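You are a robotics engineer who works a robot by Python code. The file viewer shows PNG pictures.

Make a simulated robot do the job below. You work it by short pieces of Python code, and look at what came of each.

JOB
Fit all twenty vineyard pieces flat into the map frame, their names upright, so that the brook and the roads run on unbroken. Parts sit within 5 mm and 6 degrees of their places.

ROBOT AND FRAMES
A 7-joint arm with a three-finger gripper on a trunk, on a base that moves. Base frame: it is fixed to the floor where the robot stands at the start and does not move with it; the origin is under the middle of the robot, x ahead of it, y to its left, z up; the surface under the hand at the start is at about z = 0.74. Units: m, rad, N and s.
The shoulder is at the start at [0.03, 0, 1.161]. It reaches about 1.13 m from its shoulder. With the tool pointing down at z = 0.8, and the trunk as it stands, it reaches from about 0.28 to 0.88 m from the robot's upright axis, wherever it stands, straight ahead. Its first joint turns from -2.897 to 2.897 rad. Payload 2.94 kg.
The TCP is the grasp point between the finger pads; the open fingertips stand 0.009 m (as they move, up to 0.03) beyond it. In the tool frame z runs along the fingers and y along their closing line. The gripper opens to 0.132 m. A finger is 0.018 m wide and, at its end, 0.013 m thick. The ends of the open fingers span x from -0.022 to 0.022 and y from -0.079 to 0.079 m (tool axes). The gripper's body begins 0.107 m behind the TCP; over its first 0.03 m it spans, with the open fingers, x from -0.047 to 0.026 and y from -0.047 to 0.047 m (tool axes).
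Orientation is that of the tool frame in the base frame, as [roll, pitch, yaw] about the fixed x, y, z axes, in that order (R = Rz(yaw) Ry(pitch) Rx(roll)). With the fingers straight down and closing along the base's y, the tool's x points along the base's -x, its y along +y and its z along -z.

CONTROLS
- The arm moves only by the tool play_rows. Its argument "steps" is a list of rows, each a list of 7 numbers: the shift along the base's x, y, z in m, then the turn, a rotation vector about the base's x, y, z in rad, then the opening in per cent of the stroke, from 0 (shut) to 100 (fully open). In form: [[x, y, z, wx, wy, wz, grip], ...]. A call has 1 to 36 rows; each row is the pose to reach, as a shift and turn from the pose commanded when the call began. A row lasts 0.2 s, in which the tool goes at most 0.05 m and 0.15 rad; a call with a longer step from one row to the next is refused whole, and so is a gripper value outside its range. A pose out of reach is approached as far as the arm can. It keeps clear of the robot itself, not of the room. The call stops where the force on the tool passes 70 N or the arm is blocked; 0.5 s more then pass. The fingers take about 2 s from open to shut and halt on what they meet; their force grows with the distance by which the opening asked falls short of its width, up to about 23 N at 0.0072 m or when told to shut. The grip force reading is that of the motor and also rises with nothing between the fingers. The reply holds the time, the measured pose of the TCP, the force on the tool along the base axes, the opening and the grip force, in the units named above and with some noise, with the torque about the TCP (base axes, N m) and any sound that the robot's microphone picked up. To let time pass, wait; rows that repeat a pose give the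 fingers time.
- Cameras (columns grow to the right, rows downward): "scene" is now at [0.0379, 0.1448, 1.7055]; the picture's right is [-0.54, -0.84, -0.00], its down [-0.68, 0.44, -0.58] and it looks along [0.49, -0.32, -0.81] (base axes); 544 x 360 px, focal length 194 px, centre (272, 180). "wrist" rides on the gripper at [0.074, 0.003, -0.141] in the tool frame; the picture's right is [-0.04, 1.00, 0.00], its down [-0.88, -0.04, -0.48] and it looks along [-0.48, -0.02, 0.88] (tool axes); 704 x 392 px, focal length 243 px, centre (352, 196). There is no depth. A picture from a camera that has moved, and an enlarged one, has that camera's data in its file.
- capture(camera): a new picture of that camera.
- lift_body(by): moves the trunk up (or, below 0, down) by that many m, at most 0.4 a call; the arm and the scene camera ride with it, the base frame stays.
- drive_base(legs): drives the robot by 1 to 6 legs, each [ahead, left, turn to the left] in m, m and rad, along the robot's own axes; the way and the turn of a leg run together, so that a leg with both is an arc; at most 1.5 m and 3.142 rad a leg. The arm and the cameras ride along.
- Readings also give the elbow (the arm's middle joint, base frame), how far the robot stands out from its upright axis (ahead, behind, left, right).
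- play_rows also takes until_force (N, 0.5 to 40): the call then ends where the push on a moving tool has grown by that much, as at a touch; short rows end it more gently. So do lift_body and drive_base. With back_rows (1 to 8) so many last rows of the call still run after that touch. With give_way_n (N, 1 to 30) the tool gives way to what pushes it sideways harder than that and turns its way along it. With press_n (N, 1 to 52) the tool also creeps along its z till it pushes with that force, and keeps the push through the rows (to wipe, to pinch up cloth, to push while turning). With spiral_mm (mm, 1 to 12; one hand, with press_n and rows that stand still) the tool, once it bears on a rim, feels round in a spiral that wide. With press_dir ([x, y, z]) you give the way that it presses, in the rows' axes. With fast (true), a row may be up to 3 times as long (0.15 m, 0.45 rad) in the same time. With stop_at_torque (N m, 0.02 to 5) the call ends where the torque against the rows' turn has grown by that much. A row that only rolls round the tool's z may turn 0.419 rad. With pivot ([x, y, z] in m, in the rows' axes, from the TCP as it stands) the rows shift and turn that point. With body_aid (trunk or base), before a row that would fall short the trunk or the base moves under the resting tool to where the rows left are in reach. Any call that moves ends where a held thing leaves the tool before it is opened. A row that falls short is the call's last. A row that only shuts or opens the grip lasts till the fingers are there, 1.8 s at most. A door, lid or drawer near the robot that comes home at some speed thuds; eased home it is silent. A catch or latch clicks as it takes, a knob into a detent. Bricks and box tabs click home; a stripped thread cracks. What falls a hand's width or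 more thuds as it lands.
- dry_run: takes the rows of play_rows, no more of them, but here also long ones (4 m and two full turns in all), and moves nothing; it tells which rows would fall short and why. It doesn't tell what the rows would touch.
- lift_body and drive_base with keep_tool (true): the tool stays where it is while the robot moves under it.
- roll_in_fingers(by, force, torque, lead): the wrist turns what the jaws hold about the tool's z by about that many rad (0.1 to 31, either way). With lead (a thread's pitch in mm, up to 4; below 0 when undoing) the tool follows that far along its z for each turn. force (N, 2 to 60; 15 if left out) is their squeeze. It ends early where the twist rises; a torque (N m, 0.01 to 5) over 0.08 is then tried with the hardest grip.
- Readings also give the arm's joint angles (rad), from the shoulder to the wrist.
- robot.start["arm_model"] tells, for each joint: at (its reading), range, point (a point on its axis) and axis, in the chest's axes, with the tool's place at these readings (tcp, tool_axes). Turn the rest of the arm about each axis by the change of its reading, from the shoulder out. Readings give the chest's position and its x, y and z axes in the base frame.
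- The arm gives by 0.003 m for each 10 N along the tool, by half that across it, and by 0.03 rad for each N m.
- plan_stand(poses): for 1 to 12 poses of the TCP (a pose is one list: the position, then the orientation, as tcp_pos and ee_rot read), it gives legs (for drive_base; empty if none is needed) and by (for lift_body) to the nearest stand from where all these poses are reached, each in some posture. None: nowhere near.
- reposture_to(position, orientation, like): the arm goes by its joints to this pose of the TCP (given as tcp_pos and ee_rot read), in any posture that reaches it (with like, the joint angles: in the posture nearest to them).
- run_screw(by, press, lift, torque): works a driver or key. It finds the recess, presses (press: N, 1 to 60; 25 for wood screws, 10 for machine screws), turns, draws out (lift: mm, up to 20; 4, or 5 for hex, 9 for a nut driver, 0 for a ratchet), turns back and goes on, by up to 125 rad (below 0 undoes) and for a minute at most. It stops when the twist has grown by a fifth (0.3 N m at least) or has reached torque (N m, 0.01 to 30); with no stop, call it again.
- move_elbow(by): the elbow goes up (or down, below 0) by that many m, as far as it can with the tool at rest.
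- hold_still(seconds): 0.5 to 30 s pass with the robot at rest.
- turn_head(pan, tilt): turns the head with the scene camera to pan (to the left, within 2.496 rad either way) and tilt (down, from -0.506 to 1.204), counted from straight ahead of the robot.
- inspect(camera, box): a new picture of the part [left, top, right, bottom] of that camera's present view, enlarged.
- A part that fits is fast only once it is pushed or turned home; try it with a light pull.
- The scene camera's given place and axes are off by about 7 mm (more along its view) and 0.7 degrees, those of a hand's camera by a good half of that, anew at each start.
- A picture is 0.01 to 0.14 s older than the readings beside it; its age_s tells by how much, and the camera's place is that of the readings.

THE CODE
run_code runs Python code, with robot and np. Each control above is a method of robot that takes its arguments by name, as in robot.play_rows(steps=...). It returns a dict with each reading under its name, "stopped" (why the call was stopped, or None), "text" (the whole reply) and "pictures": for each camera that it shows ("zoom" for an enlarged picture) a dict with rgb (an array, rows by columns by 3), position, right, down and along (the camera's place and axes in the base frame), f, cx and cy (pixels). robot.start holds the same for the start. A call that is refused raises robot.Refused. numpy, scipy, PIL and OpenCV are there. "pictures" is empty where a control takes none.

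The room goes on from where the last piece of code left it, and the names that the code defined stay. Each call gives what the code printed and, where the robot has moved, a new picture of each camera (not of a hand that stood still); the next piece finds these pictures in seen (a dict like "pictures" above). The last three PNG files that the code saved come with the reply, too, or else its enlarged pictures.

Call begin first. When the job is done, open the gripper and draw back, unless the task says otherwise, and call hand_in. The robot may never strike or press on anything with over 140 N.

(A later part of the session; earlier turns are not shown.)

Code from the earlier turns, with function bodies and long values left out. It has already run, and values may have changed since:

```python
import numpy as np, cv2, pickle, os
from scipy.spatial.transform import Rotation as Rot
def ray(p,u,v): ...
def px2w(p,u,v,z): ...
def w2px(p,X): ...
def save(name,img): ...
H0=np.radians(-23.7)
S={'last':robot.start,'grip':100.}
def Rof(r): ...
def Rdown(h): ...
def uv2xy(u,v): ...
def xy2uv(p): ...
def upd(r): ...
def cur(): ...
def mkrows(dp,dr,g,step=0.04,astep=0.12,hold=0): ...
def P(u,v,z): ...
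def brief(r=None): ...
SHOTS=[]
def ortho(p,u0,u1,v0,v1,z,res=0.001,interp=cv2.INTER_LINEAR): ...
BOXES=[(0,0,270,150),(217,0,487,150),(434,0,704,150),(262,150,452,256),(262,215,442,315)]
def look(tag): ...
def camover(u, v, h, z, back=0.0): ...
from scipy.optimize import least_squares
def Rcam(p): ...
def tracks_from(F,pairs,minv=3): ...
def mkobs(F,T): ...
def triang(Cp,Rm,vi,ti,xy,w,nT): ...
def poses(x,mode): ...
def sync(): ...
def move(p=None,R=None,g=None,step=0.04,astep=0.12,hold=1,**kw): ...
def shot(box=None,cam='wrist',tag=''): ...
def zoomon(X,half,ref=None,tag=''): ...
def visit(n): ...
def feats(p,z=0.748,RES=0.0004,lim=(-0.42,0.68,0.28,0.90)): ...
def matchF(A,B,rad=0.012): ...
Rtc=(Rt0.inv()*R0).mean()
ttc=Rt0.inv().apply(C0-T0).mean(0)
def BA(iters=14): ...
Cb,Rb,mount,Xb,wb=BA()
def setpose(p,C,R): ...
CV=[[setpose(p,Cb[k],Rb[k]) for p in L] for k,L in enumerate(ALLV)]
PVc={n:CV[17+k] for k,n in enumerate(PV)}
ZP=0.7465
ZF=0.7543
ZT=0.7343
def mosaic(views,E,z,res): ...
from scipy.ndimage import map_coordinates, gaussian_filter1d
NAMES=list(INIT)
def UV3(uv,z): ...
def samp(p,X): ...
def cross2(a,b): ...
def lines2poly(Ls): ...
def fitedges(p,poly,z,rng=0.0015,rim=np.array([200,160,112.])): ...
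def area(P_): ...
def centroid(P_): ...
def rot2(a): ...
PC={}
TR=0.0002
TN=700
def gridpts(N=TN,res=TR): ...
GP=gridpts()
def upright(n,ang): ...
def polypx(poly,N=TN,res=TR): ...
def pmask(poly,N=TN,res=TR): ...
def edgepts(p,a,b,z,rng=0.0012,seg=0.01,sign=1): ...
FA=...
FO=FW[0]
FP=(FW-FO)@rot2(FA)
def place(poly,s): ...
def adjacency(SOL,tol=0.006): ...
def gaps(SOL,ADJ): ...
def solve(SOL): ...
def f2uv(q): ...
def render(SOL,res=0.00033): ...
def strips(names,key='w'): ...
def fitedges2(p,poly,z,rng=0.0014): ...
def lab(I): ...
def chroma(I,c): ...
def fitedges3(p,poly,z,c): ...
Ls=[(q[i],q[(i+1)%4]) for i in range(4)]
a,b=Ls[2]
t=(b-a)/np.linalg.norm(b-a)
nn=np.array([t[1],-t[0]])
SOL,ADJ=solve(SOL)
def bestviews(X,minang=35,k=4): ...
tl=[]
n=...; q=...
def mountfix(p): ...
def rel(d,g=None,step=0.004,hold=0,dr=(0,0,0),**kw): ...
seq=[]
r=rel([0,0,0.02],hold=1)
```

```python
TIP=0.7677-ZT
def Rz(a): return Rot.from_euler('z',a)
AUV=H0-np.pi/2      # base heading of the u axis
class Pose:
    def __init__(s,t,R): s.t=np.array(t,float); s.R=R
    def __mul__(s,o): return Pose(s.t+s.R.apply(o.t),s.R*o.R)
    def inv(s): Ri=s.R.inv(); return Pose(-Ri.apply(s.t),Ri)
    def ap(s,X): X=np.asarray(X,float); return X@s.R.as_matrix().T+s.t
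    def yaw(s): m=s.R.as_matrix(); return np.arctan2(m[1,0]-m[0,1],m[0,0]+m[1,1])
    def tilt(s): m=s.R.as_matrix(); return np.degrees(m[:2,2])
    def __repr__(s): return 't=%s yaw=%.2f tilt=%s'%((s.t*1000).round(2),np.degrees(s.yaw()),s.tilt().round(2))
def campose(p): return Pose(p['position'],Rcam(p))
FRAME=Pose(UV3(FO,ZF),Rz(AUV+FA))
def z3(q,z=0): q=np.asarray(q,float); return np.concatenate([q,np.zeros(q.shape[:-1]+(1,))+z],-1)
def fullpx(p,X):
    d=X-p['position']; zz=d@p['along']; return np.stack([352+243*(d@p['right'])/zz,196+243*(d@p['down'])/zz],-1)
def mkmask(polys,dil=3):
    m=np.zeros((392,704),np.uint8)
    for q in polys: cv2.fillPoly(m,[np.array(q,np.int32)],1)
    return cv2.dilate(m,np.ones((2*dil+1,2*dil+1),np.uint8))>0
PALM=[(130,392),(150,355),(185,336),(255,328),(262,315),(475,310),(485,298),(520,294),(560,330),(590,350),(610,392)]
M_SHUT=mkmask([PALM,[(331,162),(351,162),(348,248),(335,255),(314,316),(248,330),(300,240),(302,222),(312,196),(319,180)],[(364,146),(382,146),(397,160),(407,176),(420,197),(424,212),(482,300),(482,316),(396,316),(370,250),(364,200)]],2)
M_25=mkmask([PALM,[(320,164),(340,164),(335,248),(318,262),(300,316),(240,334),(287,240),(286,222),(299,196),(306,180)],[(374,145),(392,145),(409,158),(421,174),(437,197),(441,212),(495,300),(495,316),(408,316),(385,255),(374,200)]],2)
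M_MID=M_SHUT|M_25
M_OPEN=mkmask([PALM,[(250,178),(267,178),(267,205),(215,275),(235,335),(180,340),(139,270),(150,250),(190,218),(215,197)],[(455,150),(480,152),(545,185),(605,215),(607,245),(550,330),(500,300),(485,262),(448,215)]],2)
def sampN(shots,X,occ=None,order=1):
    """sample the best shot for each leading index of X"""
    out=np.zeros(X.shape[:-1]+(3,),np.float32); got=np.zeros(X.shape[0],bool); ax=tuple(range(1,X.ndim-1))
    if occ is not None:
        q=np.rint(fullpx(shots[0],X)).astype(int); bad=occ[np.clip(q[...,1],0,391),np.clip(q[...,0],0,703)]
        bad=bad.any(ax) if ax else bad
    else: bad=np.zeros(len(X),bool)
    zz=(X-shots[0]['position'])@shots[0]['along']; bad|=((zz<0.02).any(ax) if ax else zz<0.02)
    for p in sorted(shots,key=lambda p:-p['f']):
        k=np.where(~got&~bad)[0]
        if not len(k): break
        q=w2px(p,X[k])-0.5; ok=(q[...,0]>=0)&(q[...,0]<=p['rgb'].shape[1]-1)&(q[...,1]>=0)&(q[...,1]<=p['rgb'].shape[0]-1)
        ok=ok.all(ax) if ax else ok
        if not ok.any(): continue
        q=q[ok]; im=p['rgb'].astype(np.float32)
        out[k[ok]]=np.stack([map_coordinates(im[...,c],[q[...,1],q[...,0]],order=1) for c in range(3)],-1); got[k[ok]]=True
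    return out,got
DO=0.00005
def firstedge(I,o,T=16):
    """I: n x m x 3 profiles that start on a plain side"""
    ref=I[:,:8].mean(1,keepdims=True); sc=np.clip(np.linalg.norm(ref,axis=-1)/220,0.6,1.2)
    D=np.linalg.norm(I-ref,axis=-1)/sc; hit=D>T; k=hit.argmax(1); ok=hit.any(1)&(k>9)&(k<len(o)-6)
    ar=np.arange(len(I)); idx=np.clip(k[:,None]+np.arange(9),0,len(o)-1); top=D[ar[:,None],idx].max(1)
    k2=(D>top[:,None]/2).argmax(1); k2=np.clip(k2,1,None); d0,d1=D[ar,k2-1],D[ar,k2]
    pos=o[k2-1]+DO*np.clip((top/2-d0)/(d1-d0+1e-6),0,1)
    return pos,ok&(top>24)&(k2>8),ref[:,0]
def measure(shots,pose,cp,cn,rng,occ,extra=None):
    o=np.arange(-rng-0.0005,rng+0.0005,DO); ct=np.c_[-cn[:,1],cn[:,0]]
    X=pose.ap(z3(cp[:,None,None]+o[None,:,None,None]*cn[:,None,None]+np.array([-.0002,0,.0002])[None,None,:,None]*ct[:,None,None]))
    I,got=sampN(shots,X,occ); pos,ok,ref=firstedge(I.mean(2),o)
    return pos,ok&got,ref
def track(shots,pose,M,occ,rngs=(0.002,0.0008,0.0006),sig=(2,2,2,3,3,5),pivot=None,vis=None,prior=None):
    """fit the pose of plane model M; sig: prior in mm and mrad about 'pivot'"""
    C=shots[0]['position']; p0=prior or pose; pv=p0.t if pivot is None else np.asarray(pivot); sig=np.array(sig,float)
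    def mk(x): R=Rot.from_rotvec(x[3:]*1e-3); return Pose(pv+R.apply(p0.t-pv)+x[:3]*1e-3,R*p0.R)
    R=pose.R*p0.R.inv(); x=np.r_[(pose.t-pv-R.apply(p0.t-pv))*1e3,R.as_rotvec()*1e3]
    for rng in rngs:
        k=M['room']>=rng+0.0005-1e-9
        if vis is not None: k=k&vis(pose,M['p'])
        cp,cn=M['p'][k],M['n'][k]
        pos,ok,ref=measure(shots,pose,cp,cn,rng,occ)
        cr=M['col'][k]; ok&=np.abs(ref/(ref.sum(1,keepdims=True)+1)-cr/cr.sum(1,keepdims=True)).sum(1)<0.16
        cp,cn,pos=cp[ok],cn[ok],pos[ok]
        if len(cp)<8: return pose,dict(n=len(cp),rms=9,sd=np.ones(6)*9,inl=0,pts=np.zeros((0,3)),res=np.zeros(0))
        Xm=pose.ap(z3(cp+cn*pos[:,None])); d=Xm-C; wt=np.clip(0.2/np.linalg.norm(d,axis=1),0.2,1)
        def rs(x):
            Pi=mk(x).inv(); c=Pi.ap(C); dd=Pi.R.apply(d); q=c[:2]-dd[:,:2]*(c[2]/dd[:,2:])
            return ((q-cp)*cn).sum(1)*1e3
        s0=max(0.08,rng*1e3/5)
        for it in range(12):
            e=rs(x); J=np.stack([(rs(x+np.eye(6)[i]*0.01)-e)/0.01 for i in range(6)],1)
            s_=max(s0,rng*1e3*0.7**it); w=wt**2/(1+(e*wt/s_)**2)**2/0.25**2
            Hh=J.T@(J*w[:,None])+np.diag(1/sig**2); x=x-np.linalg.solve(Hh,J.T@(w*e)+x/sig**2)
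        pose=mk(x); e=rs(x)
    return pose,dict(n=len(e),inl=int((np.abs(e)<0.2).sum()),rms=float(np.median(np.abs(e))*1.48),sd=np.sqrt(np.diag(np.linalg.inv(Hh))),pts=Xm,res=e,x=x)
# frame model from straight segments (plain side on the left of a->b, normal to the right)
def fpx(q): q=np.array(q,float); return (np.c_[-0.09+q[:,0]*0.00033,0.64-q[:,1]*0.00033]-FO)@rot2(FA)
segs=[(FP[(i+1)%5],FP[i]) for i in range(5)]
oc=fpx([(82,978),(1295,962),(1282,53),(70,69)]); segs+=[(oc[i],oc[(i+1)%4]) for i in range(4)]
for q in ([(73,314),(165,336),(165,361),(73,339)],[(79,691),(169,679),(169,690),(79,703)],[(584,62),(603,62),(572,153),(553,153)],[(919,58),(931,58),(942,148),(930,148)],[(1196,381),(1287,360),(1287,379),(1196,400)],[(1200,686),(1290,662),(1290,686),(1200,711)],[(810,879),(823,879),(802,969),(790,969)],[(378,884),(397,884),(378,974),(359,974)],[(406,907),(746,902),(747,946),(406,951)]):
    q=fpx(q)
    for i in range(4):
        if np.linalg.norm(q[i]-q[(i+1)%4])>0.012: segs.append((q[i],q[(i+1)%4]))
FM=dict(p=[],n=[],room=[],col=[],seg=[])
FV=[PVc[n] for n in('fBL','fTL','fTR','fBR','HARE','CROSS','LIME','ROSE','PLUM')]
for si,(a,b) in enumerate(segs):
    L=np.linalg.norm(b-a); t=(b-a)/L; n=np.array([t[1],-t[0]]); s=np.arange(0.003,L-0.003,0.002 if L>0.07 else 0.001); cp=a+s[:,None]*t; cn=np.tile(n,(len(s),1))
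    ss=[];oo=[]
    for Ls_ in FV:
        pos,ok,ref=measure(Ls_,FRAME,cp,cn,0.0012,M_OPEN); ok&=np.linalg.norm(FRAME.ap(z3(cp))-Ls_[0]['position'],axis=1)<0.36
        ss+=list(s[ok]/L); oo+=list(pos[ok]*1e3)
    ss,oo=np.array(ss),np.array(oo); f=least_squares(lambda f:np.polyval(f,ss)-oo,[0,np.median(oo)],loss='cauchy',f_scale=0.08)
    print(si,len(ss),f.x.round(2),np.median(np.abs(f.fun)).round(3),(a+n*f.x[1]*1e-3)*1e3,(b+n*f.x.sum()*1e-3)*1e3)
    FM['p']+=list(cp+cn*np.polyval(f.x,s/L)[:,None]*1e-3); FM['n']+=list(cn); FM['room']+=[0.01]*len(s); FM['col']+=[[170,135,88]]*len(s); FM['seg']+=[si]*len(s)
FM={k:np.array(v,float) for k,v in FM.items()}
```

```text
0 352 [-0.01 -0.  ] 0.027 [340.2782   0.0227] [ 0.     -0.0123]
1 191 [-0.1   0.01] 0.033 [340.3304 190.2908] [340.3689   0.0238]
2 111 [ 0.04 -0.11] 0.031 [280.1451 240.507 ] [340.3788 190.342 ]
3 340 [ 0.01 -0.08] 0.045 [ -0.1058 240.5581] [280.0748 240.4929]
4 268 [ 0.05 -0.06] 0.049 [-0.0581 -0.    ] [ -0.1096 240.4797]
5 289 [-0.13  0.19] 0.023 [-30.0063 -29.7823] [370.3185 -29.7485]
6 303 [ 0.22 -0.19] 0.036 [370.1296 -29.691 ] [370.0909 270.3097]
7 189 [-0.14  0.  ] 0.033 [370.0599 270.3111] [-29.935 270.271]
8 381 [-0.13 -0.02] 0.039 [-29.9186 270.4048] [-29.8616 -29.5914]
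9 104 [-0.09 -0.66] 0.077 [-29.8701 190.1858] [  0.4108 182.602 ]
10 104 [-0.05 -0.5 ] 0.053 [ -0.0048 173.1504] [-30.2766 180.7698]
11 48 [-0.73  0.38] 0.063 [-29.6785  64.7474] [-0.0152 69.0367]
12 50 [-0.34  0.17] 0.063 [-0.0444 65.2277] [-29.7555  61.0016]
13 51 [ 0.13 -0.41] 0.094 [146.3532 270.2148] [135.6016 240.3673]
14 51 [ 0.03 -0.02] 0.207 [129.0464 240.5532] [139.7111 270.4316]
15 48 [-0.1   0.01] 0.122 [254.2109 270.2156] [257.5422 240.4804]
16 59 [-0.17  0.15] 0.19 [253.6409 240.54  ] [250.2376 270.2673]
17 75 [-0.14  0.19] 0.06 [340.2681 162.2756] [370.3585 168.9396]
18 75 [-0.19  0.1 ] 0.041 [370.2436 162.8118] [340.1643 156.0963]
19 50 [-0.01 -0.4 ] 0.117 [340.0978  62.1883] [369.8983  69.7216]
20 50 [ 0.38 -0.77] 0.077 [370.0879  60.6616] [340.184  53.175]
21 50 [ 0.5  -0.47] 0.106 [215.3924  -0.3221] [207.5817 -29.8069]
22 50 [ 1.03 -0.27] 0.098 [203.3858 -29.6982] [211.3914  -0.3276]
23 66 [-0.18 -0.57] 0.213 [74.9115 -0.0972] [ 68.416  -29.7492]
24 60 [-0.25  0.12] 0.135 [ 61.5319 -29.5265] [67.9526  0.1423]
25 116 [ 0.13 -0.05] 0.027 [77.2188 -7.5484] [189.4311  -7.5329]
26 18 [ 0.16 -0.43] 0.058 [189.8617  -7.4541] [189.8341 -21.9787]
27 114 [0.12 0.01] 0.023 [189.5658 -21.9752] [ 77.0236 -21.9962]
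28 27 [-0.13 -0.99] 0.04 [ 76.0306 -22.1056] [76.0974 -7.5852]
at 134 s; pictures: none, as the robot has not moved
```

```python
def inside(poly,q):
    """signed distance inside a convex ccw polygon"""
    e=np.roll(poly,-1,0)-poly; e=e/np.linalg.norm(e,axis=1)[:,None]
    return np.min(cross2(e,np.asarray(q)[...,None,:]-poly),-1)
def start_pose(n): return Pose(UV3(PC[n]['c'],ZP),Rz(AUV+PC[n]['a']))
def build(n):
    poly=PC[n]['poly']; cp=[];cn=[];bd=[]
    for i in range(len(poly)):
        a,b=poly[i],poly[(i+1)%len(poly)]; L=np.linalg.norm(b-a); t=(b-a)/L
        for s in np.arange(0.0015,L-0.0015,0.0007): cp.append(a+s*t); cn.append([t[1],-t[0]]); bd.append(1)
    g=cv2.GaussianBlur(PC[n]['img'].mean(-1),(0,0),1.2); gx=cv2.Sobel(g,cv2.CV_32F,1,0); gy=-cv2.Sobel(g,cv2.CV_32F,0,1)
    J=[cv2.GaussianBlur(a,(0,0),3) for a in(gx*gx,gx*gy,gy*gy)]; coh=np.sqrt((J[0]-J[2])**2+4*J[1]**2)/(J[0]+J[2]+1e-6); th=0.5*np.arctan2(2*J[1],J[0]-J[2])
    E=(cv2.Canny(g.astype(np.uint8),30,60)>0)&(coh>0.9)&(inside(poly,GP)>0.002)&(np.linalg.norm(GP,axis=-1)>0.0105)
    yy,xx=np.where(E); k=np.random.RandomState(0).permutation(len(yy))[:900]
    for y,x in zip(yy[k],xx[k]):
        nn=np.array([np.cos(th[y,x]),np.sin(th[y,x])])
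        for sg in(1,-1): cp.append(GP[y,x]); cn.append(sg*nn); bd.append(0)
    cp,cn,bd=np.array(cp),np.array(cn),np.array(bd); sh=[PVc[n][-1]]; ps=start_pose(n)
    pos,ok,ref=measure(sh,ps,cp,cn,0.0005,None); ok&=np.abs(pos)<0.0003
    room=np.where(ok,0.001,0)
    for rng in(0.0006,0.0008,0.0012,0.0016,0.002):
        p2,o2,_=measure(sh,ps,cp,cn,rng+0.0002,None); room=np.where(ok&o2&(np.abs(p2-pos)<0.0001),rng+0.0005,room)
    ok&=room>0.00105
    cp=np.where(bd[:,None]>0,cp,cp+cn*pos[:,None])
    bias=np.median(pos[ok&(bd>0)]); cp=cp+cn*bias*bd[:,None]
    return dict(p=cp[ok],n=cn[ok],room=room[ok],col=ref[ok],bd=bd[ok]),bias
PM={}
for n in NAMES:
    PM[n],b=build(n); print(n,len(PM[n]['p']),PM[n]['bd'].sum(),(PM[n]['room']>0.002).sum(),round(b*1e3,2),end=' | ')
def knobvis(C):
    def vis(pose,q):
        c=pose.inv().ap(C); top=c[:2]*(-0.021/(c[2]-0.021)); L=top@top+1e-12
        t=np.clip(q@top/L,0,1); return np.linalg.norm(q-t[:,None]*top,axis=1)>0.0095
    return vis
print()
for n in ['SUN','HARE','PLUM','CLAY','FOX','LIME','STONE']:
    for L in CV[6:]:
        ps=start_pose(n); d=np.linalg.norm(ps.t-L[0]['position'])
        if d>0.36: continue
        pert=Pose(ps.t+[0.0007,-0.0005,0],Rz(0.01)*ps.R)
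        po,inf=track(L,pert,PM[n],M_OPEN,rngs=(0.0016,0.0008,0.0006),sig=(3,3,.1,1,1,40),vis=knobvis(L[0]['position']))
        if inf['n']>200: print(n,round(d,2),inf['n'],inf['inl'],round(inf['rms'],2),ps.inv()*po)
```

```text
HARE 1147 231 1035 -0.11 | SUN 1052 207 896 -0.13 | PLUM 1120 195 997 -0.16 | BEE 1192 296 1044 -0.16 | MOON 1207 285 1110 -0.0 | ROSE 1136 199 1020 -0.0 | LIME 1059 152 823 -0.06 | WELL 1133 221 1027 -0.15 | STONE 1007 147 799 -0.07 | CROSS 1223 232 1057 -0.09 | HILL 1220 257 1134 0.02 | OAK 956 149 725 -0.11 | MILL 1167 264 1087 -0.15 | SAND 1177 218 1075 -0.17 | BROOK 1215 271 1110 -0.11 | LARK 1282 260 1138 -0.19 | FOX 1166 255 1050 0.0 | OWL 1181 235 1071 -0.08 | CLAY 1105 192 1017 -0.06 | CHAPEL 1136 210 1020 -0.17 | 
SUN 0.36 1017 965 0.07 t=[ 0.07 -0.07 -0.01] yaw=-0.00 tilt=[-0. -0.]
SUN 0.32 956 903 0.13 t=[ 0.09 -0.08 -0.  ] yaw=0.00 tilt=[ 0. -0.]
SUN 0.32 652 636 0.13 t=[ 0.07 -0.06 -0.01] yaw=-0.02 tilt=[0. 0.]
SUN 0.3 1021 1009 0.04 t=[ 0.03 -0.04 -0.01] yaw=-0.01 tilt=[-0.  0.]
SUN 0.31 1041 950 0.17 t=[ 0.13 -0.09 -0.04] yaw=-0.01 tilt=[-0.01 -0.01]
SUN 0.31 983 969 0.06 t=[ 0.07 -0.04  0.03] yaw=0.01 tilt=[-0.  0.]
SUN 0.29 1052 1038 0.04 t=[ 0.04 -0.03 -0.  ] yaw=-0.00 tilt=[-0. -0.]
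SUN 0.35 991 946 0.07 t=[ 0.04 -0.08 -0.04] yaw=-0.01 tilt=[-0.01 -0.02]
SUN 0.32 634 619 0.12 t=[ 0.07  0.   -0.  ] yaw=0.03 tilt=[-0.  0.]
SUN 0.32 1020 972 0.11 t=[-0.02  0.01 -0.03] yaw=-0.00 tilt=[-0.02  0.  ]
HARE 0.31 647 643 0.03 t=[ 0.   -0.01  0.  ] yaw=0.01 tilt=[-0.  0.]
HARE 0.33 674 643 0.06 t=[-0.01 -0.   -0.01] yaw=0.01 tilt=[-0.  0.]
HARE 0.3 594 593 0.04 t=[-0.01  0.01 -0.01] yaw=0.02 tilt=[ 0.   -0.01]
HARE 0.34 1088 1068 0.05 t=[-0.03 -0.02 -0.04] yaw=-0.01 tilt=[-0.01 -0.03]
HARE 0.29 1144 1139 0.02 t=[-0.    0.02 -0.01] yaw=0.00 tilt=[-0. -0.]
HARE 0.31 1113 1104 0.04 t=[-0.03  0.01 -0.02] yaw=0.02 tilt=[-0.01 -0.  ]
HARE 0.33 1076 1059 0.04 t=[ 0.02  0.01 -0.04] yaw=0.02 tilt=[ 0.01 -0.03]
HARE 0.34 1095 1086 0.05 t=[ 0.04  0.02 -0.03] yaw=0.01 tilt=[-0.02  0.04]
HARE 0.33 1040 1005 0.06 t=[-0.05  0.02 -0.05] yaw=0.01 tilt=[-0.01  0.02]
PLUM 0.34 996 970 0.06 t=[ 0.   -0.01 -0.  ] yaw=-0.01 tilt=[-0. -0.]
PLUM 0.34 1047 1018 0.06 t=[-0.02 -0.07 -0.01] yaw=0.00 tilt=[-0.   -0.01]
PLUM 0.35 1051 1029 0.08 t=[-0.   -0.05 -0.01] yaw=-0.02 tilt=[ 0.   -0.01]
PLUM 0.28 759 751 0.05 t=[0. 0. 0.] yaw=-0.03 tilt=[-0. -0.]
PLUM 0.35 536 529 0.06 t=[ 0.   -0.13  0.01] yaw=-0.02 tilt=[ 0. -0.]
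PLUM 0.31 961 950 0.05 t=[ 0.01 -0.03 -0.  ] yaw=-0.01 tilt=[ 0.   -0.01]
PLUM 0.29 1114 1105 0.01 t=[ 0.    0.02 -0.  ] yaw=-0.00 tilt=[-0. -0.]
PLUM 0.31 1041 1026 0.06 t=[ 0.   -0.01 -0.04] yaw=0.01 tilt=[0.01 0.01]
PLUM 0.33 994 984 0.06 t=[ 0.   -0.   -0.04] yaw=-0.00 tilt=[0.   0.02]
PLUM 0.35 960 935 0.05 t=[-0.01  0.03 -0.01] yaw=-0.01 tilt=[-0.01  0.  ]
PLUM 0.36 1031 1015 0.06 t=[ 0.01 -0.05  0.  ] yaw=-0.03 tilt=[-0. -0.]
CLAY 0.32 842 817 0.05 t=[-0.01  0.02 -0.02] yaw=-0.01 tilt=[-0.01 -0.  ]
CLAY 0.34 767 742 0.03 t=[-0.01 -0.04 -0.01] yaw=-0.01 tilt=[ 0.   -0.01]
CLAY 0.28 1105 1082 0.01 t=[ 0.04  0.06 -0.01] yaw=-0.00 tilt=[-0.  0.]
CLAY 0.3 1043 998 0.05 t=[ 0.07  0.05 -0.06] yaw=-0.01 tilt=[0.02 0.  ]
FOX 0.35 749 742 0.11 t=[-0.02  0.03 -0.02] yaw=-0.03 tilt=[-0.01  0.01]
FOX 0.31 506 505 0.04 t=[ 0.   -0.02 -0.01] yaw=0.02 tilt=[ 0.   -0.01]
FOX 0.28 1166 1162 0.05 t=[-0.03 -0.02 -0.01] yaw=0.01 tilt=[ 0. -0.]
FOX 0.32 848 841 0.1 t=[ 0.02 -0.03 -0.02] yaw=0.03 tilt=[ 0.01 -0.01]
FOX 0.31 1107 1100 0.04 t=[-0.03 -0.03 -0.03] yaw=0.02 tilt=[0.   0.01]
LIME 0.35 890 875 0.07 t=[ 0.01  0.06 -0.  ] yaw=-0.03 tilt=[-0.01 -0.01]
LIME 0.29 1042 1016 0.01 t=[ 0.02  0.01 -0.  ] yaw=-0.00 tilt=[-0. -0.]
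LIME 0.31 938 929 0.06 t=[ 0.03 -0.03 -0.01] yaw=-0.01 tilt=[0.   0.01]
LIME 0.35 856 816 0.06 t=[ 0.04  0.   -0.01] yaw=-0.03 tilt=[-0.01  0.  ]
STONE 0.32 918 903 0.06 t=[ 0.02  0.01 -0.02] yaw=-0.00 tilt=[0.01 0.  ]
STONE 0.29 1007 1000 0.03 t=[-0.    0.01 -0.01] yaw=0.00 tilt=[ 0. -0.]
STONE 0.32 955 947 0.05 t=[ 0.   -0.01 -0.  ] yaw=-0.01 tilt=[ 0.   -0.01]
STONE 0.31 950 918 0.08 t=[ 0.02 -0.01 -0.02] yaw=0.02 tilt=[-0.01 -0.  ]
at 134 s; pictures: none, as the robot has not moved
```

```python
TC=Pose(ttc+Rtc.apply(mount[:3]*1e-3),Rtc*Rot.from_rotvec(mount[3:]*1e-3))
NEAR=(238,100,468,228)
TILES=[(0,0,270,150),(217,0,487,150),(434,0,704,150),(0,145,270,295),(434,145,704,295),(217,145,487,295)]
def obs(boxes):
    L=[mountfix(shot(b)) for b in boxes]; del SHOTS[:-20]; return L
def toolof(L): return campose(L[0])*TC.inv()
def rebase(L,D): 
    c=D*campose(L[0]); return [setpose(p,c.t,c.R) for p in L]
def coarse(L,n,pose,occ,R=0.005,angs=np.arange(-4,4.1,1)):
    res=0.0004; N=330; G=gridpts(N,res); X=pose.ap(z3(G.reshape(-1,2)))
    I,got=sampN(L,X,occ); I=I.reshape(N,N,3); got=(got&knobvis(L[0]['position'])(pose,G.reshape(-1,2))).reshape(N,N).astype(np.float32)
    def ft(I,m):
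        Lb=lab(I); out=[]
        for c,s in((0,1.),(1,1.),(2,1.)):
            a=Lb[...,c].astype(np.float32); f=lambda sg:cv2.GaussianBlur(a*m,(0,0),sg)/(cv2.GaussianBlur(m,(0,0),sg)+1e-3)
            out.append(np.clip(f(1.0)-f(6),-15,15)*m)
        return np.stack(out,-1)
    A=ft(I,got); k=int(R/res); A=np.pad(A,((k,k),(k,k),(0,0))); best=(-1e18,)
    for a in np.radians(angs):
        l=G@rot2(a); T_=cv2.remap(PC[n]['img'],(l[...,0]/TR+TN/2-.5).astype(np.float32),(-l[...,1]/TR+TN/2-.5).astype(np.float32),cv2.INTER_LINEAR)
        ins=inside(PC[n]['poly'],l); T_[ins<-0.0002]=(130,95,60)
        m=((ins>-0.0015)&(np.linalg.norm(l,axis=-1)>0.008)).astype(np.float32)
        sc=cv2.matchTemplate(A,ft(T_,m),cv2.TM_CCORR); y,x=np.unravel_index(sc.argmax(),sc.shape)
        if sc[y,x]>best[0]: best=(sc[y,x],a,(x-k)*res,-(y-k)*res)
    return pose*Pose([best[2],best[3],0],Rz(best[1]))
def findpiece(L,n,pose,occ,sig=(3,3,1.5,4,4,60),R=0.005,angs=np.arange(-4,4.1,1)):
    if R: pose=coarse(L,n,pose,occ,R,angs)
    return track(L,pose,PM[n],occ,rngs=(0.0012,0.0008,0.0006),sig=sig,vis=knobvis(L[0]['position']))
def overlay(p,items,name=None):
    im=p['rgb'].copy()
    for X,col in items:
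        cv2.polylines(im,[np.rint((w2px(p,X)-.5)*16).astype(np.int32)],True,col,1,cv2.LINE_AA,4)
    if name: save(name,im)
    return im
def goto_true(cur_tool,want,**kw):
    """relative move that takes the estimated true tool pose to the wanted one"""
    return rel(want.t-cur_tool.t,dr=(want.R*cur_tool.R.inv()).as_rotvec(),**kw)
KN=np.array([0.,0.])   # knob axis in the tool frame when gripped
LOC={n:start_pose(n) for n in NAMES}
n='PLUM'; h=H0+np.radians(-18)
move(S['cp']+[0,0,0.05],g=19)
move([*LOC[n].t[:2],0.815],Rdown(h),hold=2); brief()
L=obs([NEAR,TILES[1]]); po,inf=findpiece(L,n,LOC[n],M_25); print(inf['n'],inf['inl'],inf['rms'],inf['sd'],LOC[n].inv()*po)
Tl=toolof(L); print('knob in tool',(Tl.inv()*po).t*1000)
def grasp_pose(po,h,dz=0.0035):
    Rw=Rot.from_rotvec(np.cross([0,0,1.],po.R.apply([0,0,1.]))*0)*Rdown(h)
    return Pose(po.t+[0,0,dz+TIP]-Rw.apply([*KN,0]),Rw)
r=goto_true(Tl,grasp_pose(po,h),step=0.01,hold=2); brief()
L=obs([NEAR,TILES[1]]); po2,inf=findpiece(L,n,po,M_25); print(inf['n'],inf['inl'],inf['rms'],inf['sd'])
Tl=toolof(L); print('knob in tool',(Tl.inv()*po2).t*1000, Tl)
overlay(L[0],[(po2.ap(z3(PC[n]['poly'])),(0,0,255))],'ov.png')
```

```text
t 136.7 p [0.5859, -0.0257, 0.8171] uv [-0.212   0.5468] rot [-3.138, 0.001, 2.411] F [0.5, 0.4, -0.2] w 0.0244 0.1 q [0.045, 0.476, 0.627, 1.552, -0.007, 0.482, 0.693]
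193 161 0.05090354174606128 [0.2027 0.2014 0.585  3.9897 3.9956 5.7309] t=[-3.84 -3.55  0.69] yaw=-1.53 tilt=[0.   0.01]
knob in tool [ 5.5746  6.0688 69.4224]
t 138.1 p [0.5849, -0.0153, 0.7839] uv [-0.2211  0.5417] rot [-3.138, 0.001, 2.411] F [0.1, 0.2, -0.4] w 0.0244 0.0 q [0.028, 0.532, 0.646, 1.522, -0.009, 0.438, 0.712]
248 228 0.048962311732324904 [0.1367 0.1407 0.3671 3.9792 3.9886 4.3788]
knob in tool [ 3.0269  3.941  36.6361] t=[584.81 -15.97 783.62] yaw=-177.83 tilt=[-0.08 -0.21]
at 138 s; pictures: scene, wrist, ov.png
```

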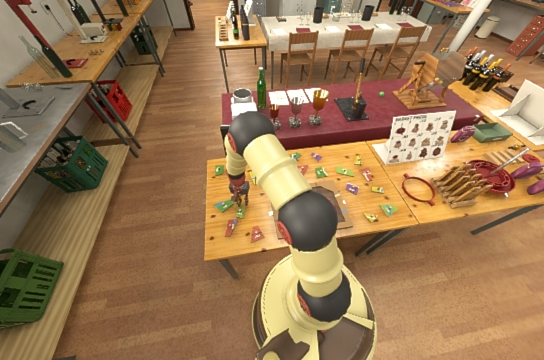

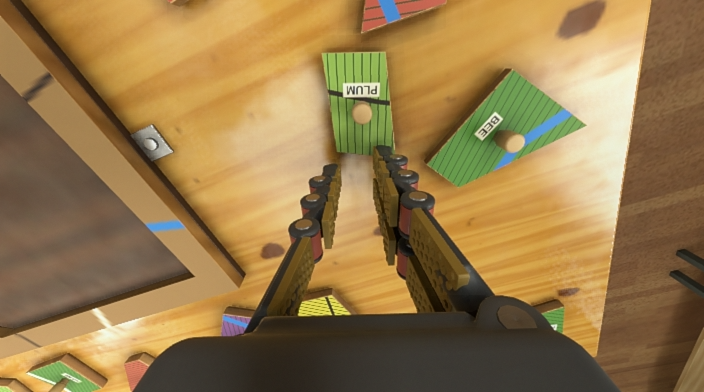

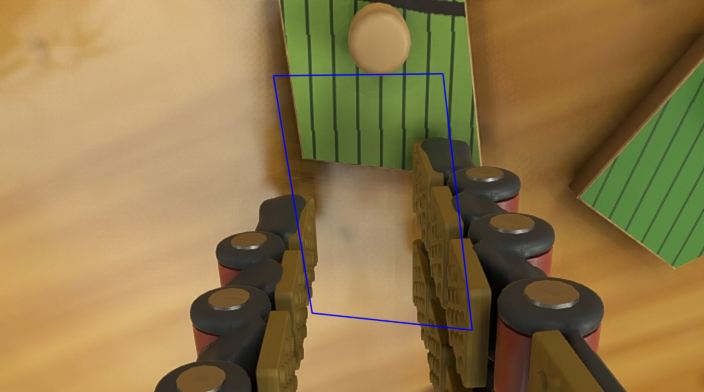

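```python
r=rel([0,0,0.08],step=0.02,hold=1); brief()
move(P(-0.1,0.56,0.99),Rdown(H0),g=19,hold=2)
L=obs(TILES); full=mountfix(shot())
items=[(LOC[n].ap(z3(PC[n]['poly'])),(0,0,255)) for n in NAMES]
a=overlay(full,items)
move(P(0.36,0.56,0.99),Rdown(H0),hold=2)
L2=obs(TILES); full2=mountfix(shot())
save('ov.png',cv2.resize(np.vstack([a,overlay(full2,items)]),None,fx=1.6,fy=1.6))
s0=robot.start['pictures']['scene']
for n in NAMES:
    for LL in (L,L2):
        if np.linalg.norm(LOC[n].t-LL[0]['position'])<0.56:
            po,inf=findpiece(LL,n,LOC[n],M_25,R=0.004,angs=[0])
            print(n,inf['n'],inf['inl'],round(inf['rms'],2),LOC[n].inv()*po)
```

```text
t 139.6 p [0.586, -0.0147, 0.8625] uv [-0.2221  0.5425] rot [-3.138, 0.002, 2.408] F [-0.1, 0.4, -0.3] w 0.0244 0.1 q [0.026, 0.401, 0.599, 1.587, -0.007, 0.552, 0.71]
HARE 6 0 9 t=[-1.6 -0.4  0. ] yaw=0.00 tilt=[0. 0.]
SUN 418 182 0.34 t=[ 0.22  0.28 -0.58] yaw=0.12 tilt=[ 0.   -0.05]
PLUM 197 149 0.19 t=[-3.43 -4.94  0.2 ] yaw=-1.08 tilt=[0.01 0.  ]
BEE 1149 760 0.22 t=[-1.3   0.42 -2.41] yaw=-0.00 tilt=[0.13 0.04]
MOON 531 505 0.08 t=[-0.89  0.31 -0.8 ] yaw=0.07 tilt=[0.03 0.1 ]
ROSE 0 0 9 t=[ 1.2 -1.6  0. ] yaw=0.00 tilt=[0. 0.]
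LIME 0 0 9 t=[0.4 3.6 0. ] yaw=0.00 tilt=[0. 0.]
WELL 228 224 0.07 t=[ 0.19 -0.28  0.08] yaw=0.05 tilt=[-0.01 -0.03]
STONE 918 682 0.19 t=[-0.19  0.38 -0.01] yaw=0.06 tilt=[-0.   -0.04]
CROSS 1194 943 0.16 t=[-0.57 -0.18 -0.75] yaw=0.13 tilt=[-0.06  0.03]
HILL 1113 667 0.24 t=[-0.07 -0.41  0.2 ] yaw=0.05 tilt=[0.05 0.02]
OAK 775 340 0.33 t=[-0.64  0.18 -0.15] yaw=-0.01 tilt=[0.   0.09]
MILL 258 195 0.2 t=[ 0.61 -0.31 -0.94] yaw=-0.08 tilt=[-0.03 -0.01]
SAND 0 0 9 t=[ 4. -4.  0.] yaw=0.00 tilt=[0. 0.]
BROOK 52 46 0.09 t=[ 1.21 -1.08 -0.13] yaw=-0.17 tilt=[-0.   -0.01]
FOX 958 423 0.36 t=[-0.25  1.17 -1.53] yaw=-0.05 tilt=[-0.08  0.23]
FOX 722 445 0.23 t=[-0.1  -0.87 -0.11] yaw=-0.17 tilt=[ 0.04 -0.12]
OWL 976 379 0.37 t=[-0.36  2.2  -3.11] yaw=-0.03 tilt=[-0.02  0.43]
CLAY 201 68 0.46 t=[ 1.07 -0.36 -0.19] yaw=-0.47 tilt=[-0.02  0.  ]
at 145 s; pictures: scene, wrist, ov.png
```

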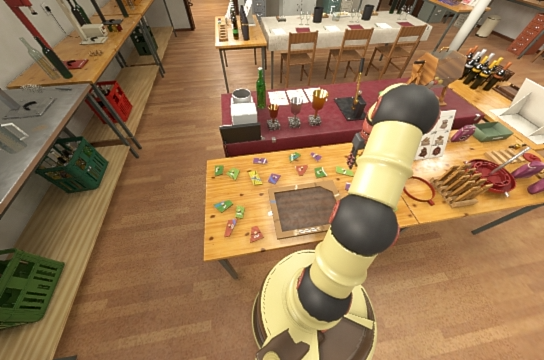

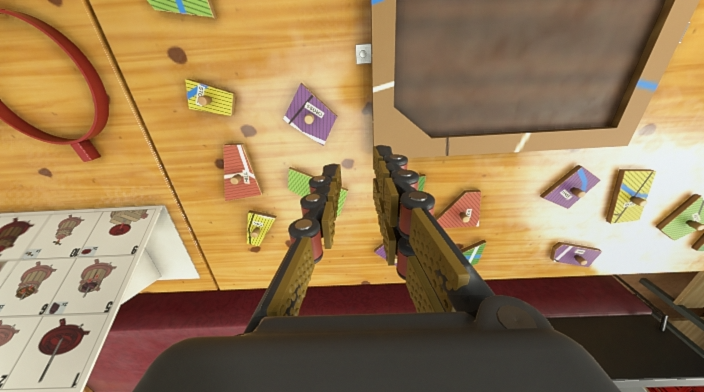

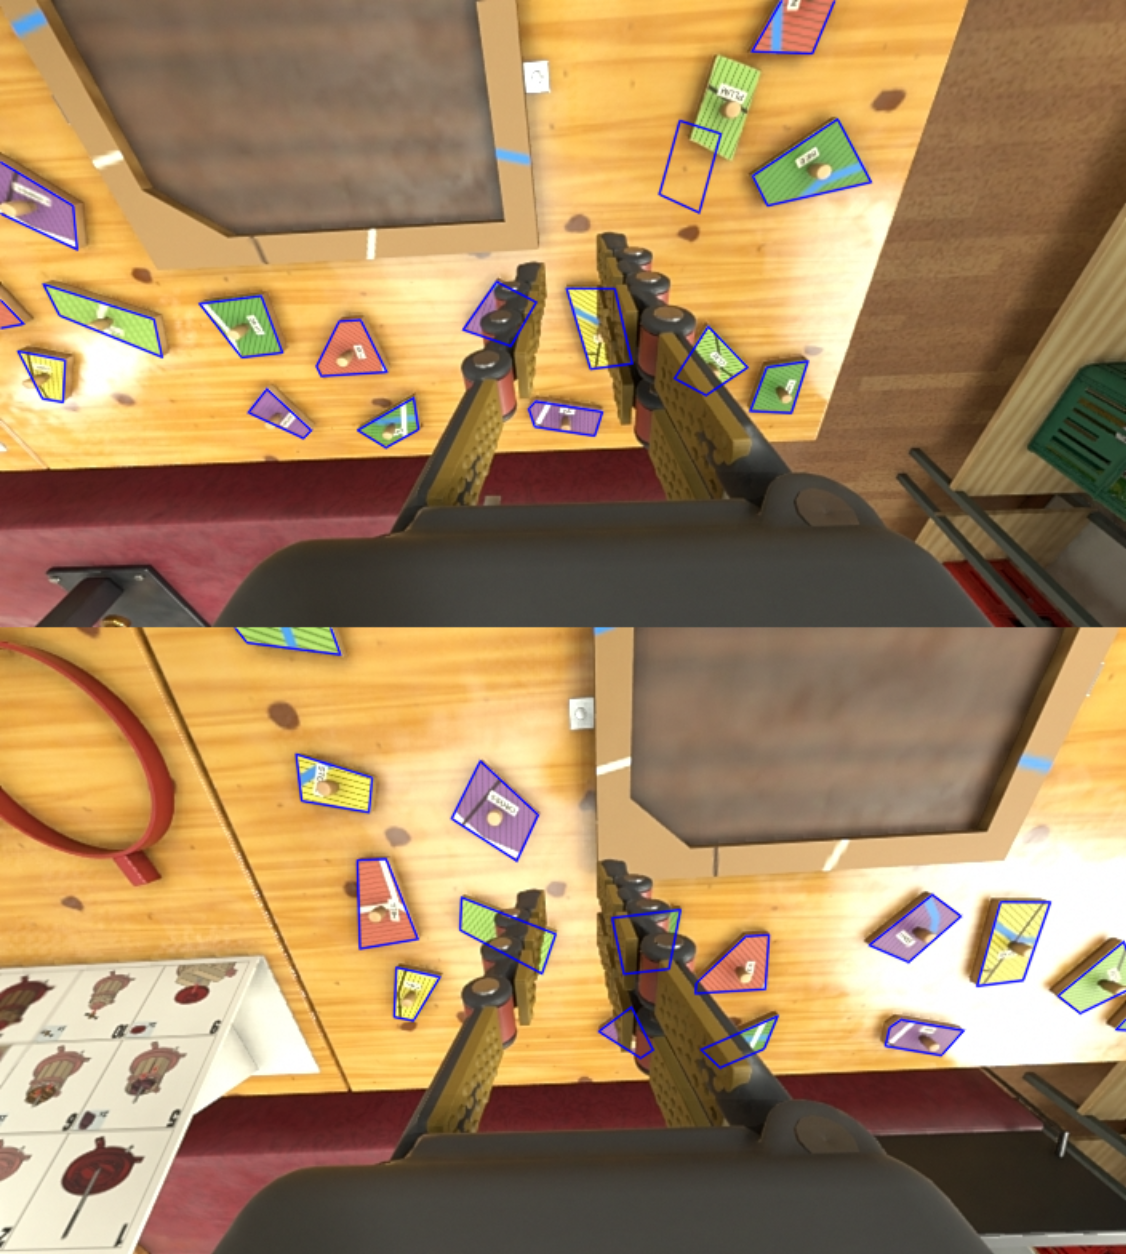

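```python
def quality(L,n,po,inf,occ):
    """share of the visible outline points that were found"""
    M=PM[n]; k=(M['bd']>0)&knobvis(L[0]['position'])(po,M['p'])
    pos,ok,ref=measure(L,po,M['p'][k],M['n'][k],0.0005,occ)
    _,got=sampN(L,po.ap(z3(M['p'][k])),occ)
    return round(float((ok&(np.abs(pos)<0.0003)).sum()/max(1,got.sum())),2),int(got.sum())
g0=xy2uv(px2w(full,732/1.6,107/1.6,0.76)); print(g0)
guess=Pose(UV3(g0,ZP),LOC['PLUM'].R)
po,inf=findpiece(L,'PLUM',guess,M_25,R=0.012,angs=np.arange(-20,21,2)); print(inf['n'],inf['inl'],quality(L,'PLUM',po,inf,M_25),LOC['PLUM'].inv()*po)
LOC['PLUM']=Pose([*po.t[:2],ZP],Rz(po.yaw()))
n='PLUM'; h=H0+np.radians(-18)
move(P(-0.1,0.5,0.9),Rdown(h))
move([*LOC[n].t[:2],0.815],Rdown(h),hold=2); brief()
L=obs([NEAR,TILES[1]]); po,inf=findpiece(L,n,LOC[n],M_25); qq=quality(L,n,po,inf,M_25); print(inf['n'],inf['inl'],inf['rms'],qq,LOC[n].inv()*po)
Tl=toolof(L); print('knob in tool',(Tl.inv()*po).t*1000)
assert qq[0]>0.6
r=goto_true(Tl,grasp_pose(po,h),step=0.01,hold=2); brief()
L=obs([NEAR,TILES[1]]); po2,inf=findpiece(L,n,po,M_25); print(inf['n'],inf['inl'],inf['rms'],inf['sd'],quality(L,n,po2,inf,M_25))
Tl=toolof(L); print('knob in tool',(Tl.inv()*po2).t*1000, Tl)
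overlay(L[0],[(po2.ap(z3(PC[n]['poly'])),(0,0,255))],'ov.png')
```

```text
[-0.24    0.4962]
1059 821 (0.89, 195) t=[ -9.74 -52.79  -0.48] yaw=-1.82 tilt=[ 0.01 -0.03]
t 150.4 p [0.553, 0.0211, 0.812] uv [-0.2416  0.4979] rot [-3.134, 0.004, 2.411] F [-0.1, -0.5, 0.3] w 0.0244 0.0 q [-0.044, 0.41, 0.689, 1.607, -0.021, 0.433, 0.794]
781 781 0.046509739587054455 (0.98, 112) t=[-0.07  0.82 -0.34] yaw=0.09 tilt=[-0.    0.01]
knob in tool [-1.6308 -0.5659 66.0114]
t 152.4 p [0.5553, 0.0173, 0.7844] uv [-0.239   0.5015] rot [3.138, 0.0, 2.412] F [-0.2, 0.0, 0.4] w 0.0244 0.0 q [-0.028, 0.459, 0.707, 1.58, 0.012, 0.387, 0.747]
627 622 0.0420617655870265 [0.0446 0.0425 0.1609 3.2105 2.8821 0.5487] (0.99, 112)
knob in tool [ 2.11    1.3863 37.9152] t=[554.29  15.73 785.11] yaw=129.01 tilt=[0.2  0.19]
at 152 s; pictures: scene, wrist, ov.png
```

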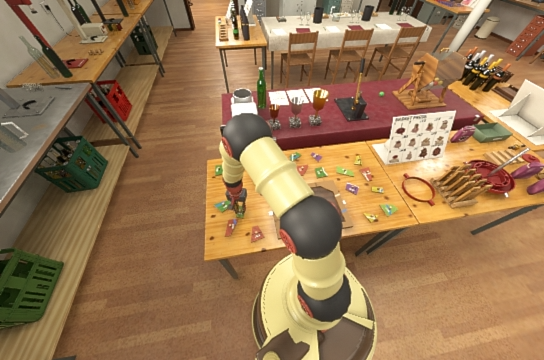

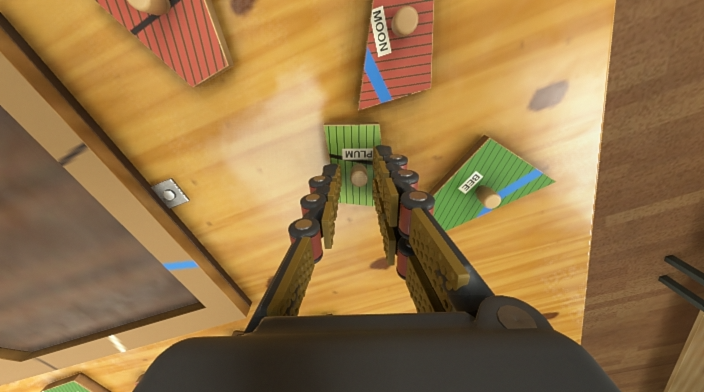

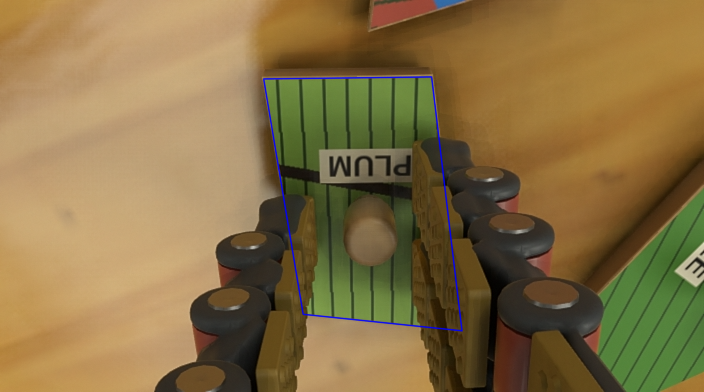

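```python
r=rel([0,0,0.025],step=0.01,hold=2)
ref=LOC['PLUM']
def truetool(n='PLUM',occ=M_25):
    L=obs([NEAR,TILES[0],TILES[2]]); 
    po,inf=findpiece(L,n,LOC[n],occ,sig=(3,3,1.5,1,1,1),R=0.004,angs=[0])
    T_=toolof(L); return Pose(T_.t+LOC[n].t-po.t,T_.R),L
Tp,_=truetool(); q0=np.array(S['last']['joint angles'])
for d in [(1,0,0),(1,0,0),(.3,0,0),(.3,0,0),(-.3,0,0),(-.3,0,0),(-1,0,0),(-1,0,0),(0,1,0),(0,1,0),(0,.3,0),(0,.3,0),(0,-.3,0),(0,-.3,0),(0,-1,0),(0,-1,0),(0,0,5),(0,0,5),(0,0,-2),(0,0,-2),(0,0,-2),(0,0,-2),(0,0,-2),(0,0,0)]:
    r=rel(np.array(d)*1e-3,hold=2); Tn,_=truetool()
    print(d,((Tn.t-Tp.t)*1e3).round(2),'true-cmd',((Tn.t-S['cp'])*1e3).round(2),((Tn.R*S['cR'].inv()).as_rotvec()*1e3).round(1),'read-true',((r['tcp_pos']-Tn.t)*1e3).round(1)); Tp=Tn
```

```text
(1, 0, 0) [1.25 0.83 0.25] true-cmd [-0.4  -0.02 -0.75] [-5.9  0.1 -3.5] read-true [ 0.5  0.4 -0.7]
(1, 0, 0) [ 1.16 -0.72  0.33] true-cmd [-0.24 -0.75 -0.42] [-5.8 -0.6 -4.5] read-true [1.1 0.9 0. ]
(0.3, 0, 0) [-0.06  0.06  0.03] true-cmd [-0.61 -0.68 -0.39] [-5.9 -0.6 -4.4] read-true [ 1.   0.8 -0. ]
(0.3, 0, 0) [-0. -0.  0.] true-cmd [-0.91 -0.68 -0.39] [-5.9 -0.6 -4.4] read-true [ 1.   0.8 -0. ]
(-0.3, 0, 0) [-0.21  0.26  0.24] true-cmd [-0.82 -0.43 -0.14] [-5.7 -0.2 -4.1] read-true [0.9 1.1 0.1]
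(-0.3, 0, 0) [-0.23  0.25  0.2 ] true-cmd [-0.75 -0.18  0.05] [-5.8 -0.1 -4.1] read-true [1.6 0.1 0.6]
(-1, 0, 0) [-1.2  -0.75  0.17] true-cmd [-0.95 -0.92  0.23] [-5.4  0.2 -4.7] read-true [1.7 0.2 0.4]
(-1, 0, 0) [-0.18 -0.38 -0.34] true-cmd [-0.13 -1.3  -0.11] [-5.4  0.2 -4.8] read-true [1.9 0.4 0.7]
(0, 1, 0) [-0.51  0.55  0.37] true-cmd [-0.65 -1.75  0.26] [-5.4  0.2 -4.8] read-true [1.9 0.5 0.7]
(0, 1, 0) [-0.02  1.98  0.1 ] true-cmd [-0.67 -0.77  0.35] [-5.7 -0.5 -5. ] read-true [1.2 1.2 1. ]
(0, 0.3, 0) [ 0.04  0.12 -0.04] true-cmd [-0.63 -0.95  0.32] [-5.3 -1.  -4.9] read-true [1.6 1.1 1.4]
(0, 0.3, 0) [-0.5  0.6  0.4] true-cmd [-1.13 -0.65  0.72] [-5.9 -0.2 -4.7] read-true [ 0.9  0.6 -0. ]
(0, -0.3, 0) [ 0.47 -0.03 -0.72] true-cmd [-0.66 -0.38  0.  ] [-6.1 -0.3 -3.9] read-true [ 0.8  1.2 -0.3]
(0, -0.3, 0) [-0.06 -0.    0.02] true-cmd [-0.73 -0.09  0.02] [-6.1 -0.3 -3.9] read-true [ 0.8  1.2 -0.2]
(0, -1, 0) [-0.14 -1.02 -0.69] true-cmd [-0.87 -0.11 -0.67] [-5.9 -0.4 -3.5] read-true [ 1.4  0.8 -0.9]
(0, -1, 0) [-0.09 -0.95  0.75] true-cmd [-0.96 -0.05  0.08] [-5.5 -0.7 -4.5] read-true [ 2.1  0.9 -0.2]
(0, 0, 5) [-0.22 -0.4   4.56] true-cmd [-1.18 -0.45 -0.36] [-5.  -0.6 -3.7] read-true [ 0.5 -0.1  0.3]
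(0, 0, 5) [0.48 0.64 4.91] true-cmd [-0.7   0.19 -0.45] [-6.3 -0.8 -4.4] read-true [ 1.4  0.9 -0.1]
(0, 0, -2) [-0.48 -0.56 -2.52] true-cmd [-1.19 -0.38 -0.97] [-4.6  0.4 -5.2] read-true [ 1.2  0.2 -0.9]
(0, 0, -2) [ 0.87  0.02 -1.56] true-cmd [-0.31 -0.36 -0.53] [-5.3  0.1 -3.9] read-true [1.8 0.2 0. ]
(0, 0, -2) [-0.71  0.53 -1.64] true-cmd [-1.02  0.17 -0.17] [-5.2  0.1 -4.3] read-true [ 1.5 -0.  -0. ]
(0, 0, -2) [ 0.52  0.01 -1.59] true-cmd [-0.5   0.17  0.24] [-6.2  0.6 -3.9] read-true [ 1.  -0.   0.2]
(0, 0, -2) [-0.84 -0.4  -2.05] true-cmd [-1.34 -0.23  0.19] [-6.4 -0.1 -4.2] read-true [ 1.2  0.9 -0.9]
(0, 0, 0) [ 0.41 -0.09  0.39] true-cmd [-0.93 -0.32  0.58] [-5.9 -0.5 -4.1] read-true [ 1.2  0.9 -0.8]
at 172 s; pictures: scene, wrist, 481_zoom.png, 482_zoom.png, 483_zoom.png
```

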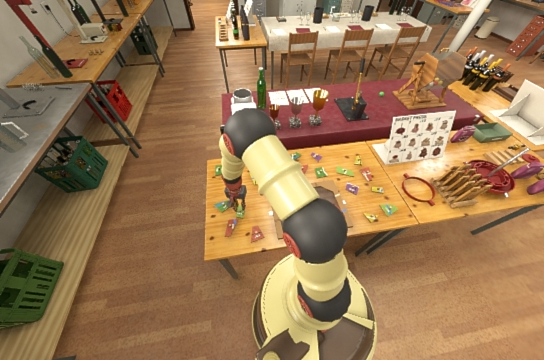

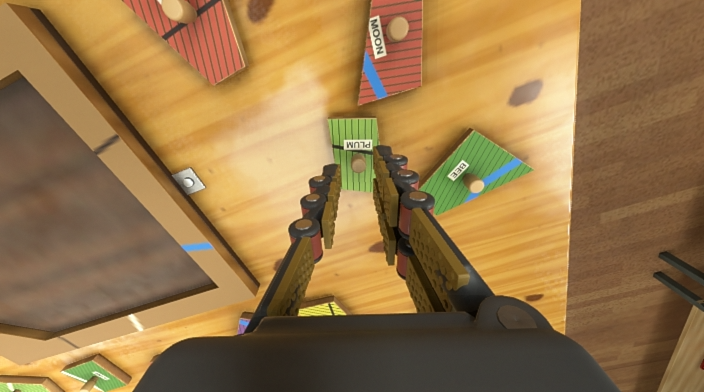

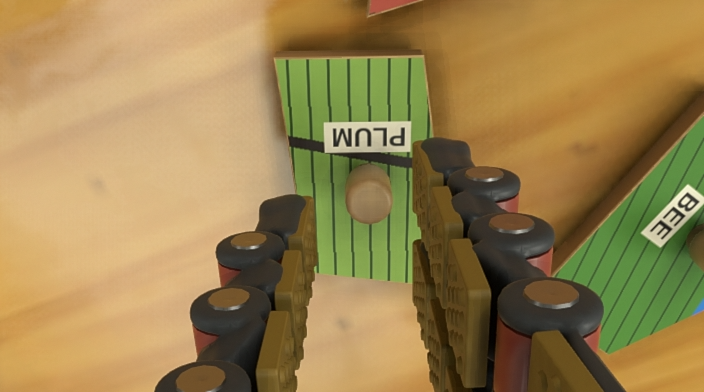

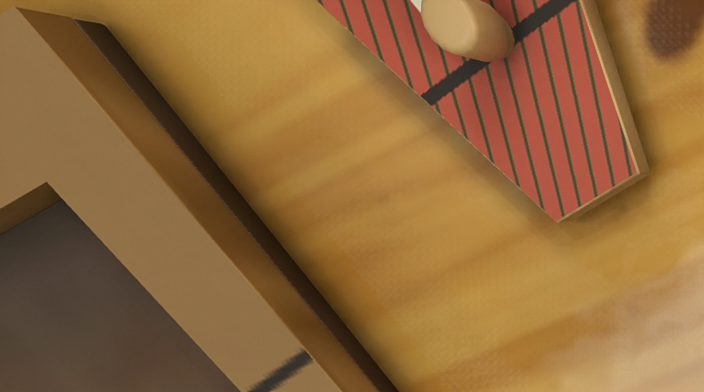

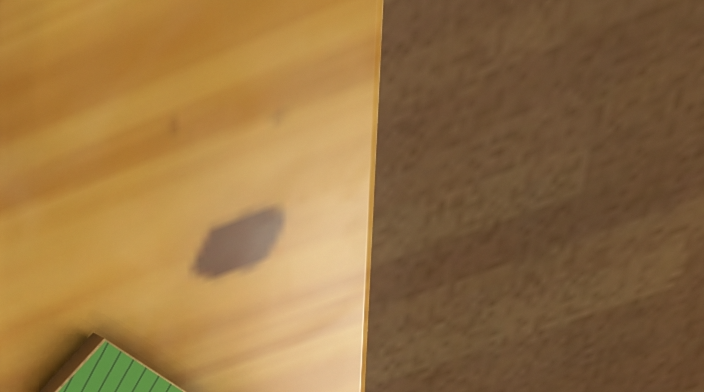

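```python
def align(n,h,dz,tol=0.0008,maxit=4,R=0.005,verbose=True):
    po=LOC[n]
    for it in range(maxit):
        L=obs([NEAR]); po,inf=findpiece(L,n,po,M_25,R=R if it==0 else 0.003,angs=np.arange(-4,4.1,1) if it==0 else [0]); qq=quality(L,n,po,inf,M_25)
        if qq[0]<0.6 or inf['inl']<100: raise RuntimeError('poor match %s %s %s'%(n,qq,inf['inl']))
        Tl=toolof(L); want=grasp_pose(po,h,dz); e=want.t-Tl.t
        if verbose: print(' align',n,(e*1e3).round(1),qq,inf['inl'])
        if np.abs(e[:2]).max()<tol and abs(e[2])<0.001: break
        if it<maxit-1: goto_true(Tl,want,step=0.01,hold=2)
    return po,Tl,L
po,Tl,L=align('PLUM',h,0.0035)
before=Tl.inv()*po
r=rel([0,0,0],g=4,hold=3); brief()
L=obs([NEAR]); po1,inf=findpiece(L,n,toolof(L)*before,M_SHUT); a=toolof(L).inv()*po1; print(inf['n'],inf['inl'],quality(L,n,po1,inf,M_SHUT),before.t*1e3,a.t*1e3,before.inv()*a)
im1=overlay(L[0],[(po1.ap(z3(PC[n]['poly'])),(0,0,255))])
r=rel([0,0,0.03],step=0.008,hold=3); brief(); print(r.get('mean force'))
L=obs([NEAR]); po1,inf=findpiece(L,n,toolof(L)*a,M_SHUT,sig=(3,3,3,40,40,60)); b=toolof(L).inv()*po1; print(inf['n'],inf['inl'],inf['sd'],quality(L,n,po1,inf,M_SHUT),b.t*1e3,a.inv()*b,po1)
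save('ov.png',np.vstack([im1,overlay(L[0],[(po1.ap(z3(PC[n]['poly'])),(0,0,255))])]))
```

```text
align PLUM [  0.3   2.4 -28.1] (0.98, 113) 680
 align PLUM [0.2 0.  0.8] (0.96, 110) 599
t 174.4 p [0.5532, 0.0201, 0.7839] uv [-0.2408  0.4985] rot [-3.14, -0.001, 2.41] F [-1.1, 1.1, 2.0] w 0.0112 14.1 q [-0.035, 0.463, 0.707, 1.576, 0.003, 0.393, 0.761]
367 362 (0.98, 93) [-0.219   0.082  36.0839] [-0.4092  0.9822 36.6264] t=[-0.91  0.16 -0.54] yaw=-8.48 tilt=[-0.02 -0.01]
t 175.9 p [0.5544, 0.0202, 0.8115] uv [-0.2413  0.4995] rot [-3.14, -0.001, 2.41] F [-0.4, -0.8, 0.2] w 0.0109 13.0 q [-0.037, 0.412, 0.689, 1.604, 0.003, 0.435, 0.763]
[-0.63, -0.02, 0.16]
364 359 [0.0556 0.0553 0.2062 7.8263 8.4777 0.9454] (0.96, 94) [-0.3208  1.0015 36.5837] t=[-0.   -0.09  0.04] yaw=-0.88 tilt=[-0.41 -0.04] t=[554.65  20.06 775.58] yaw=-142.89 tilt=[0.43 0.53]
at 176 s; pictures: scene, wrist, ov.png
```

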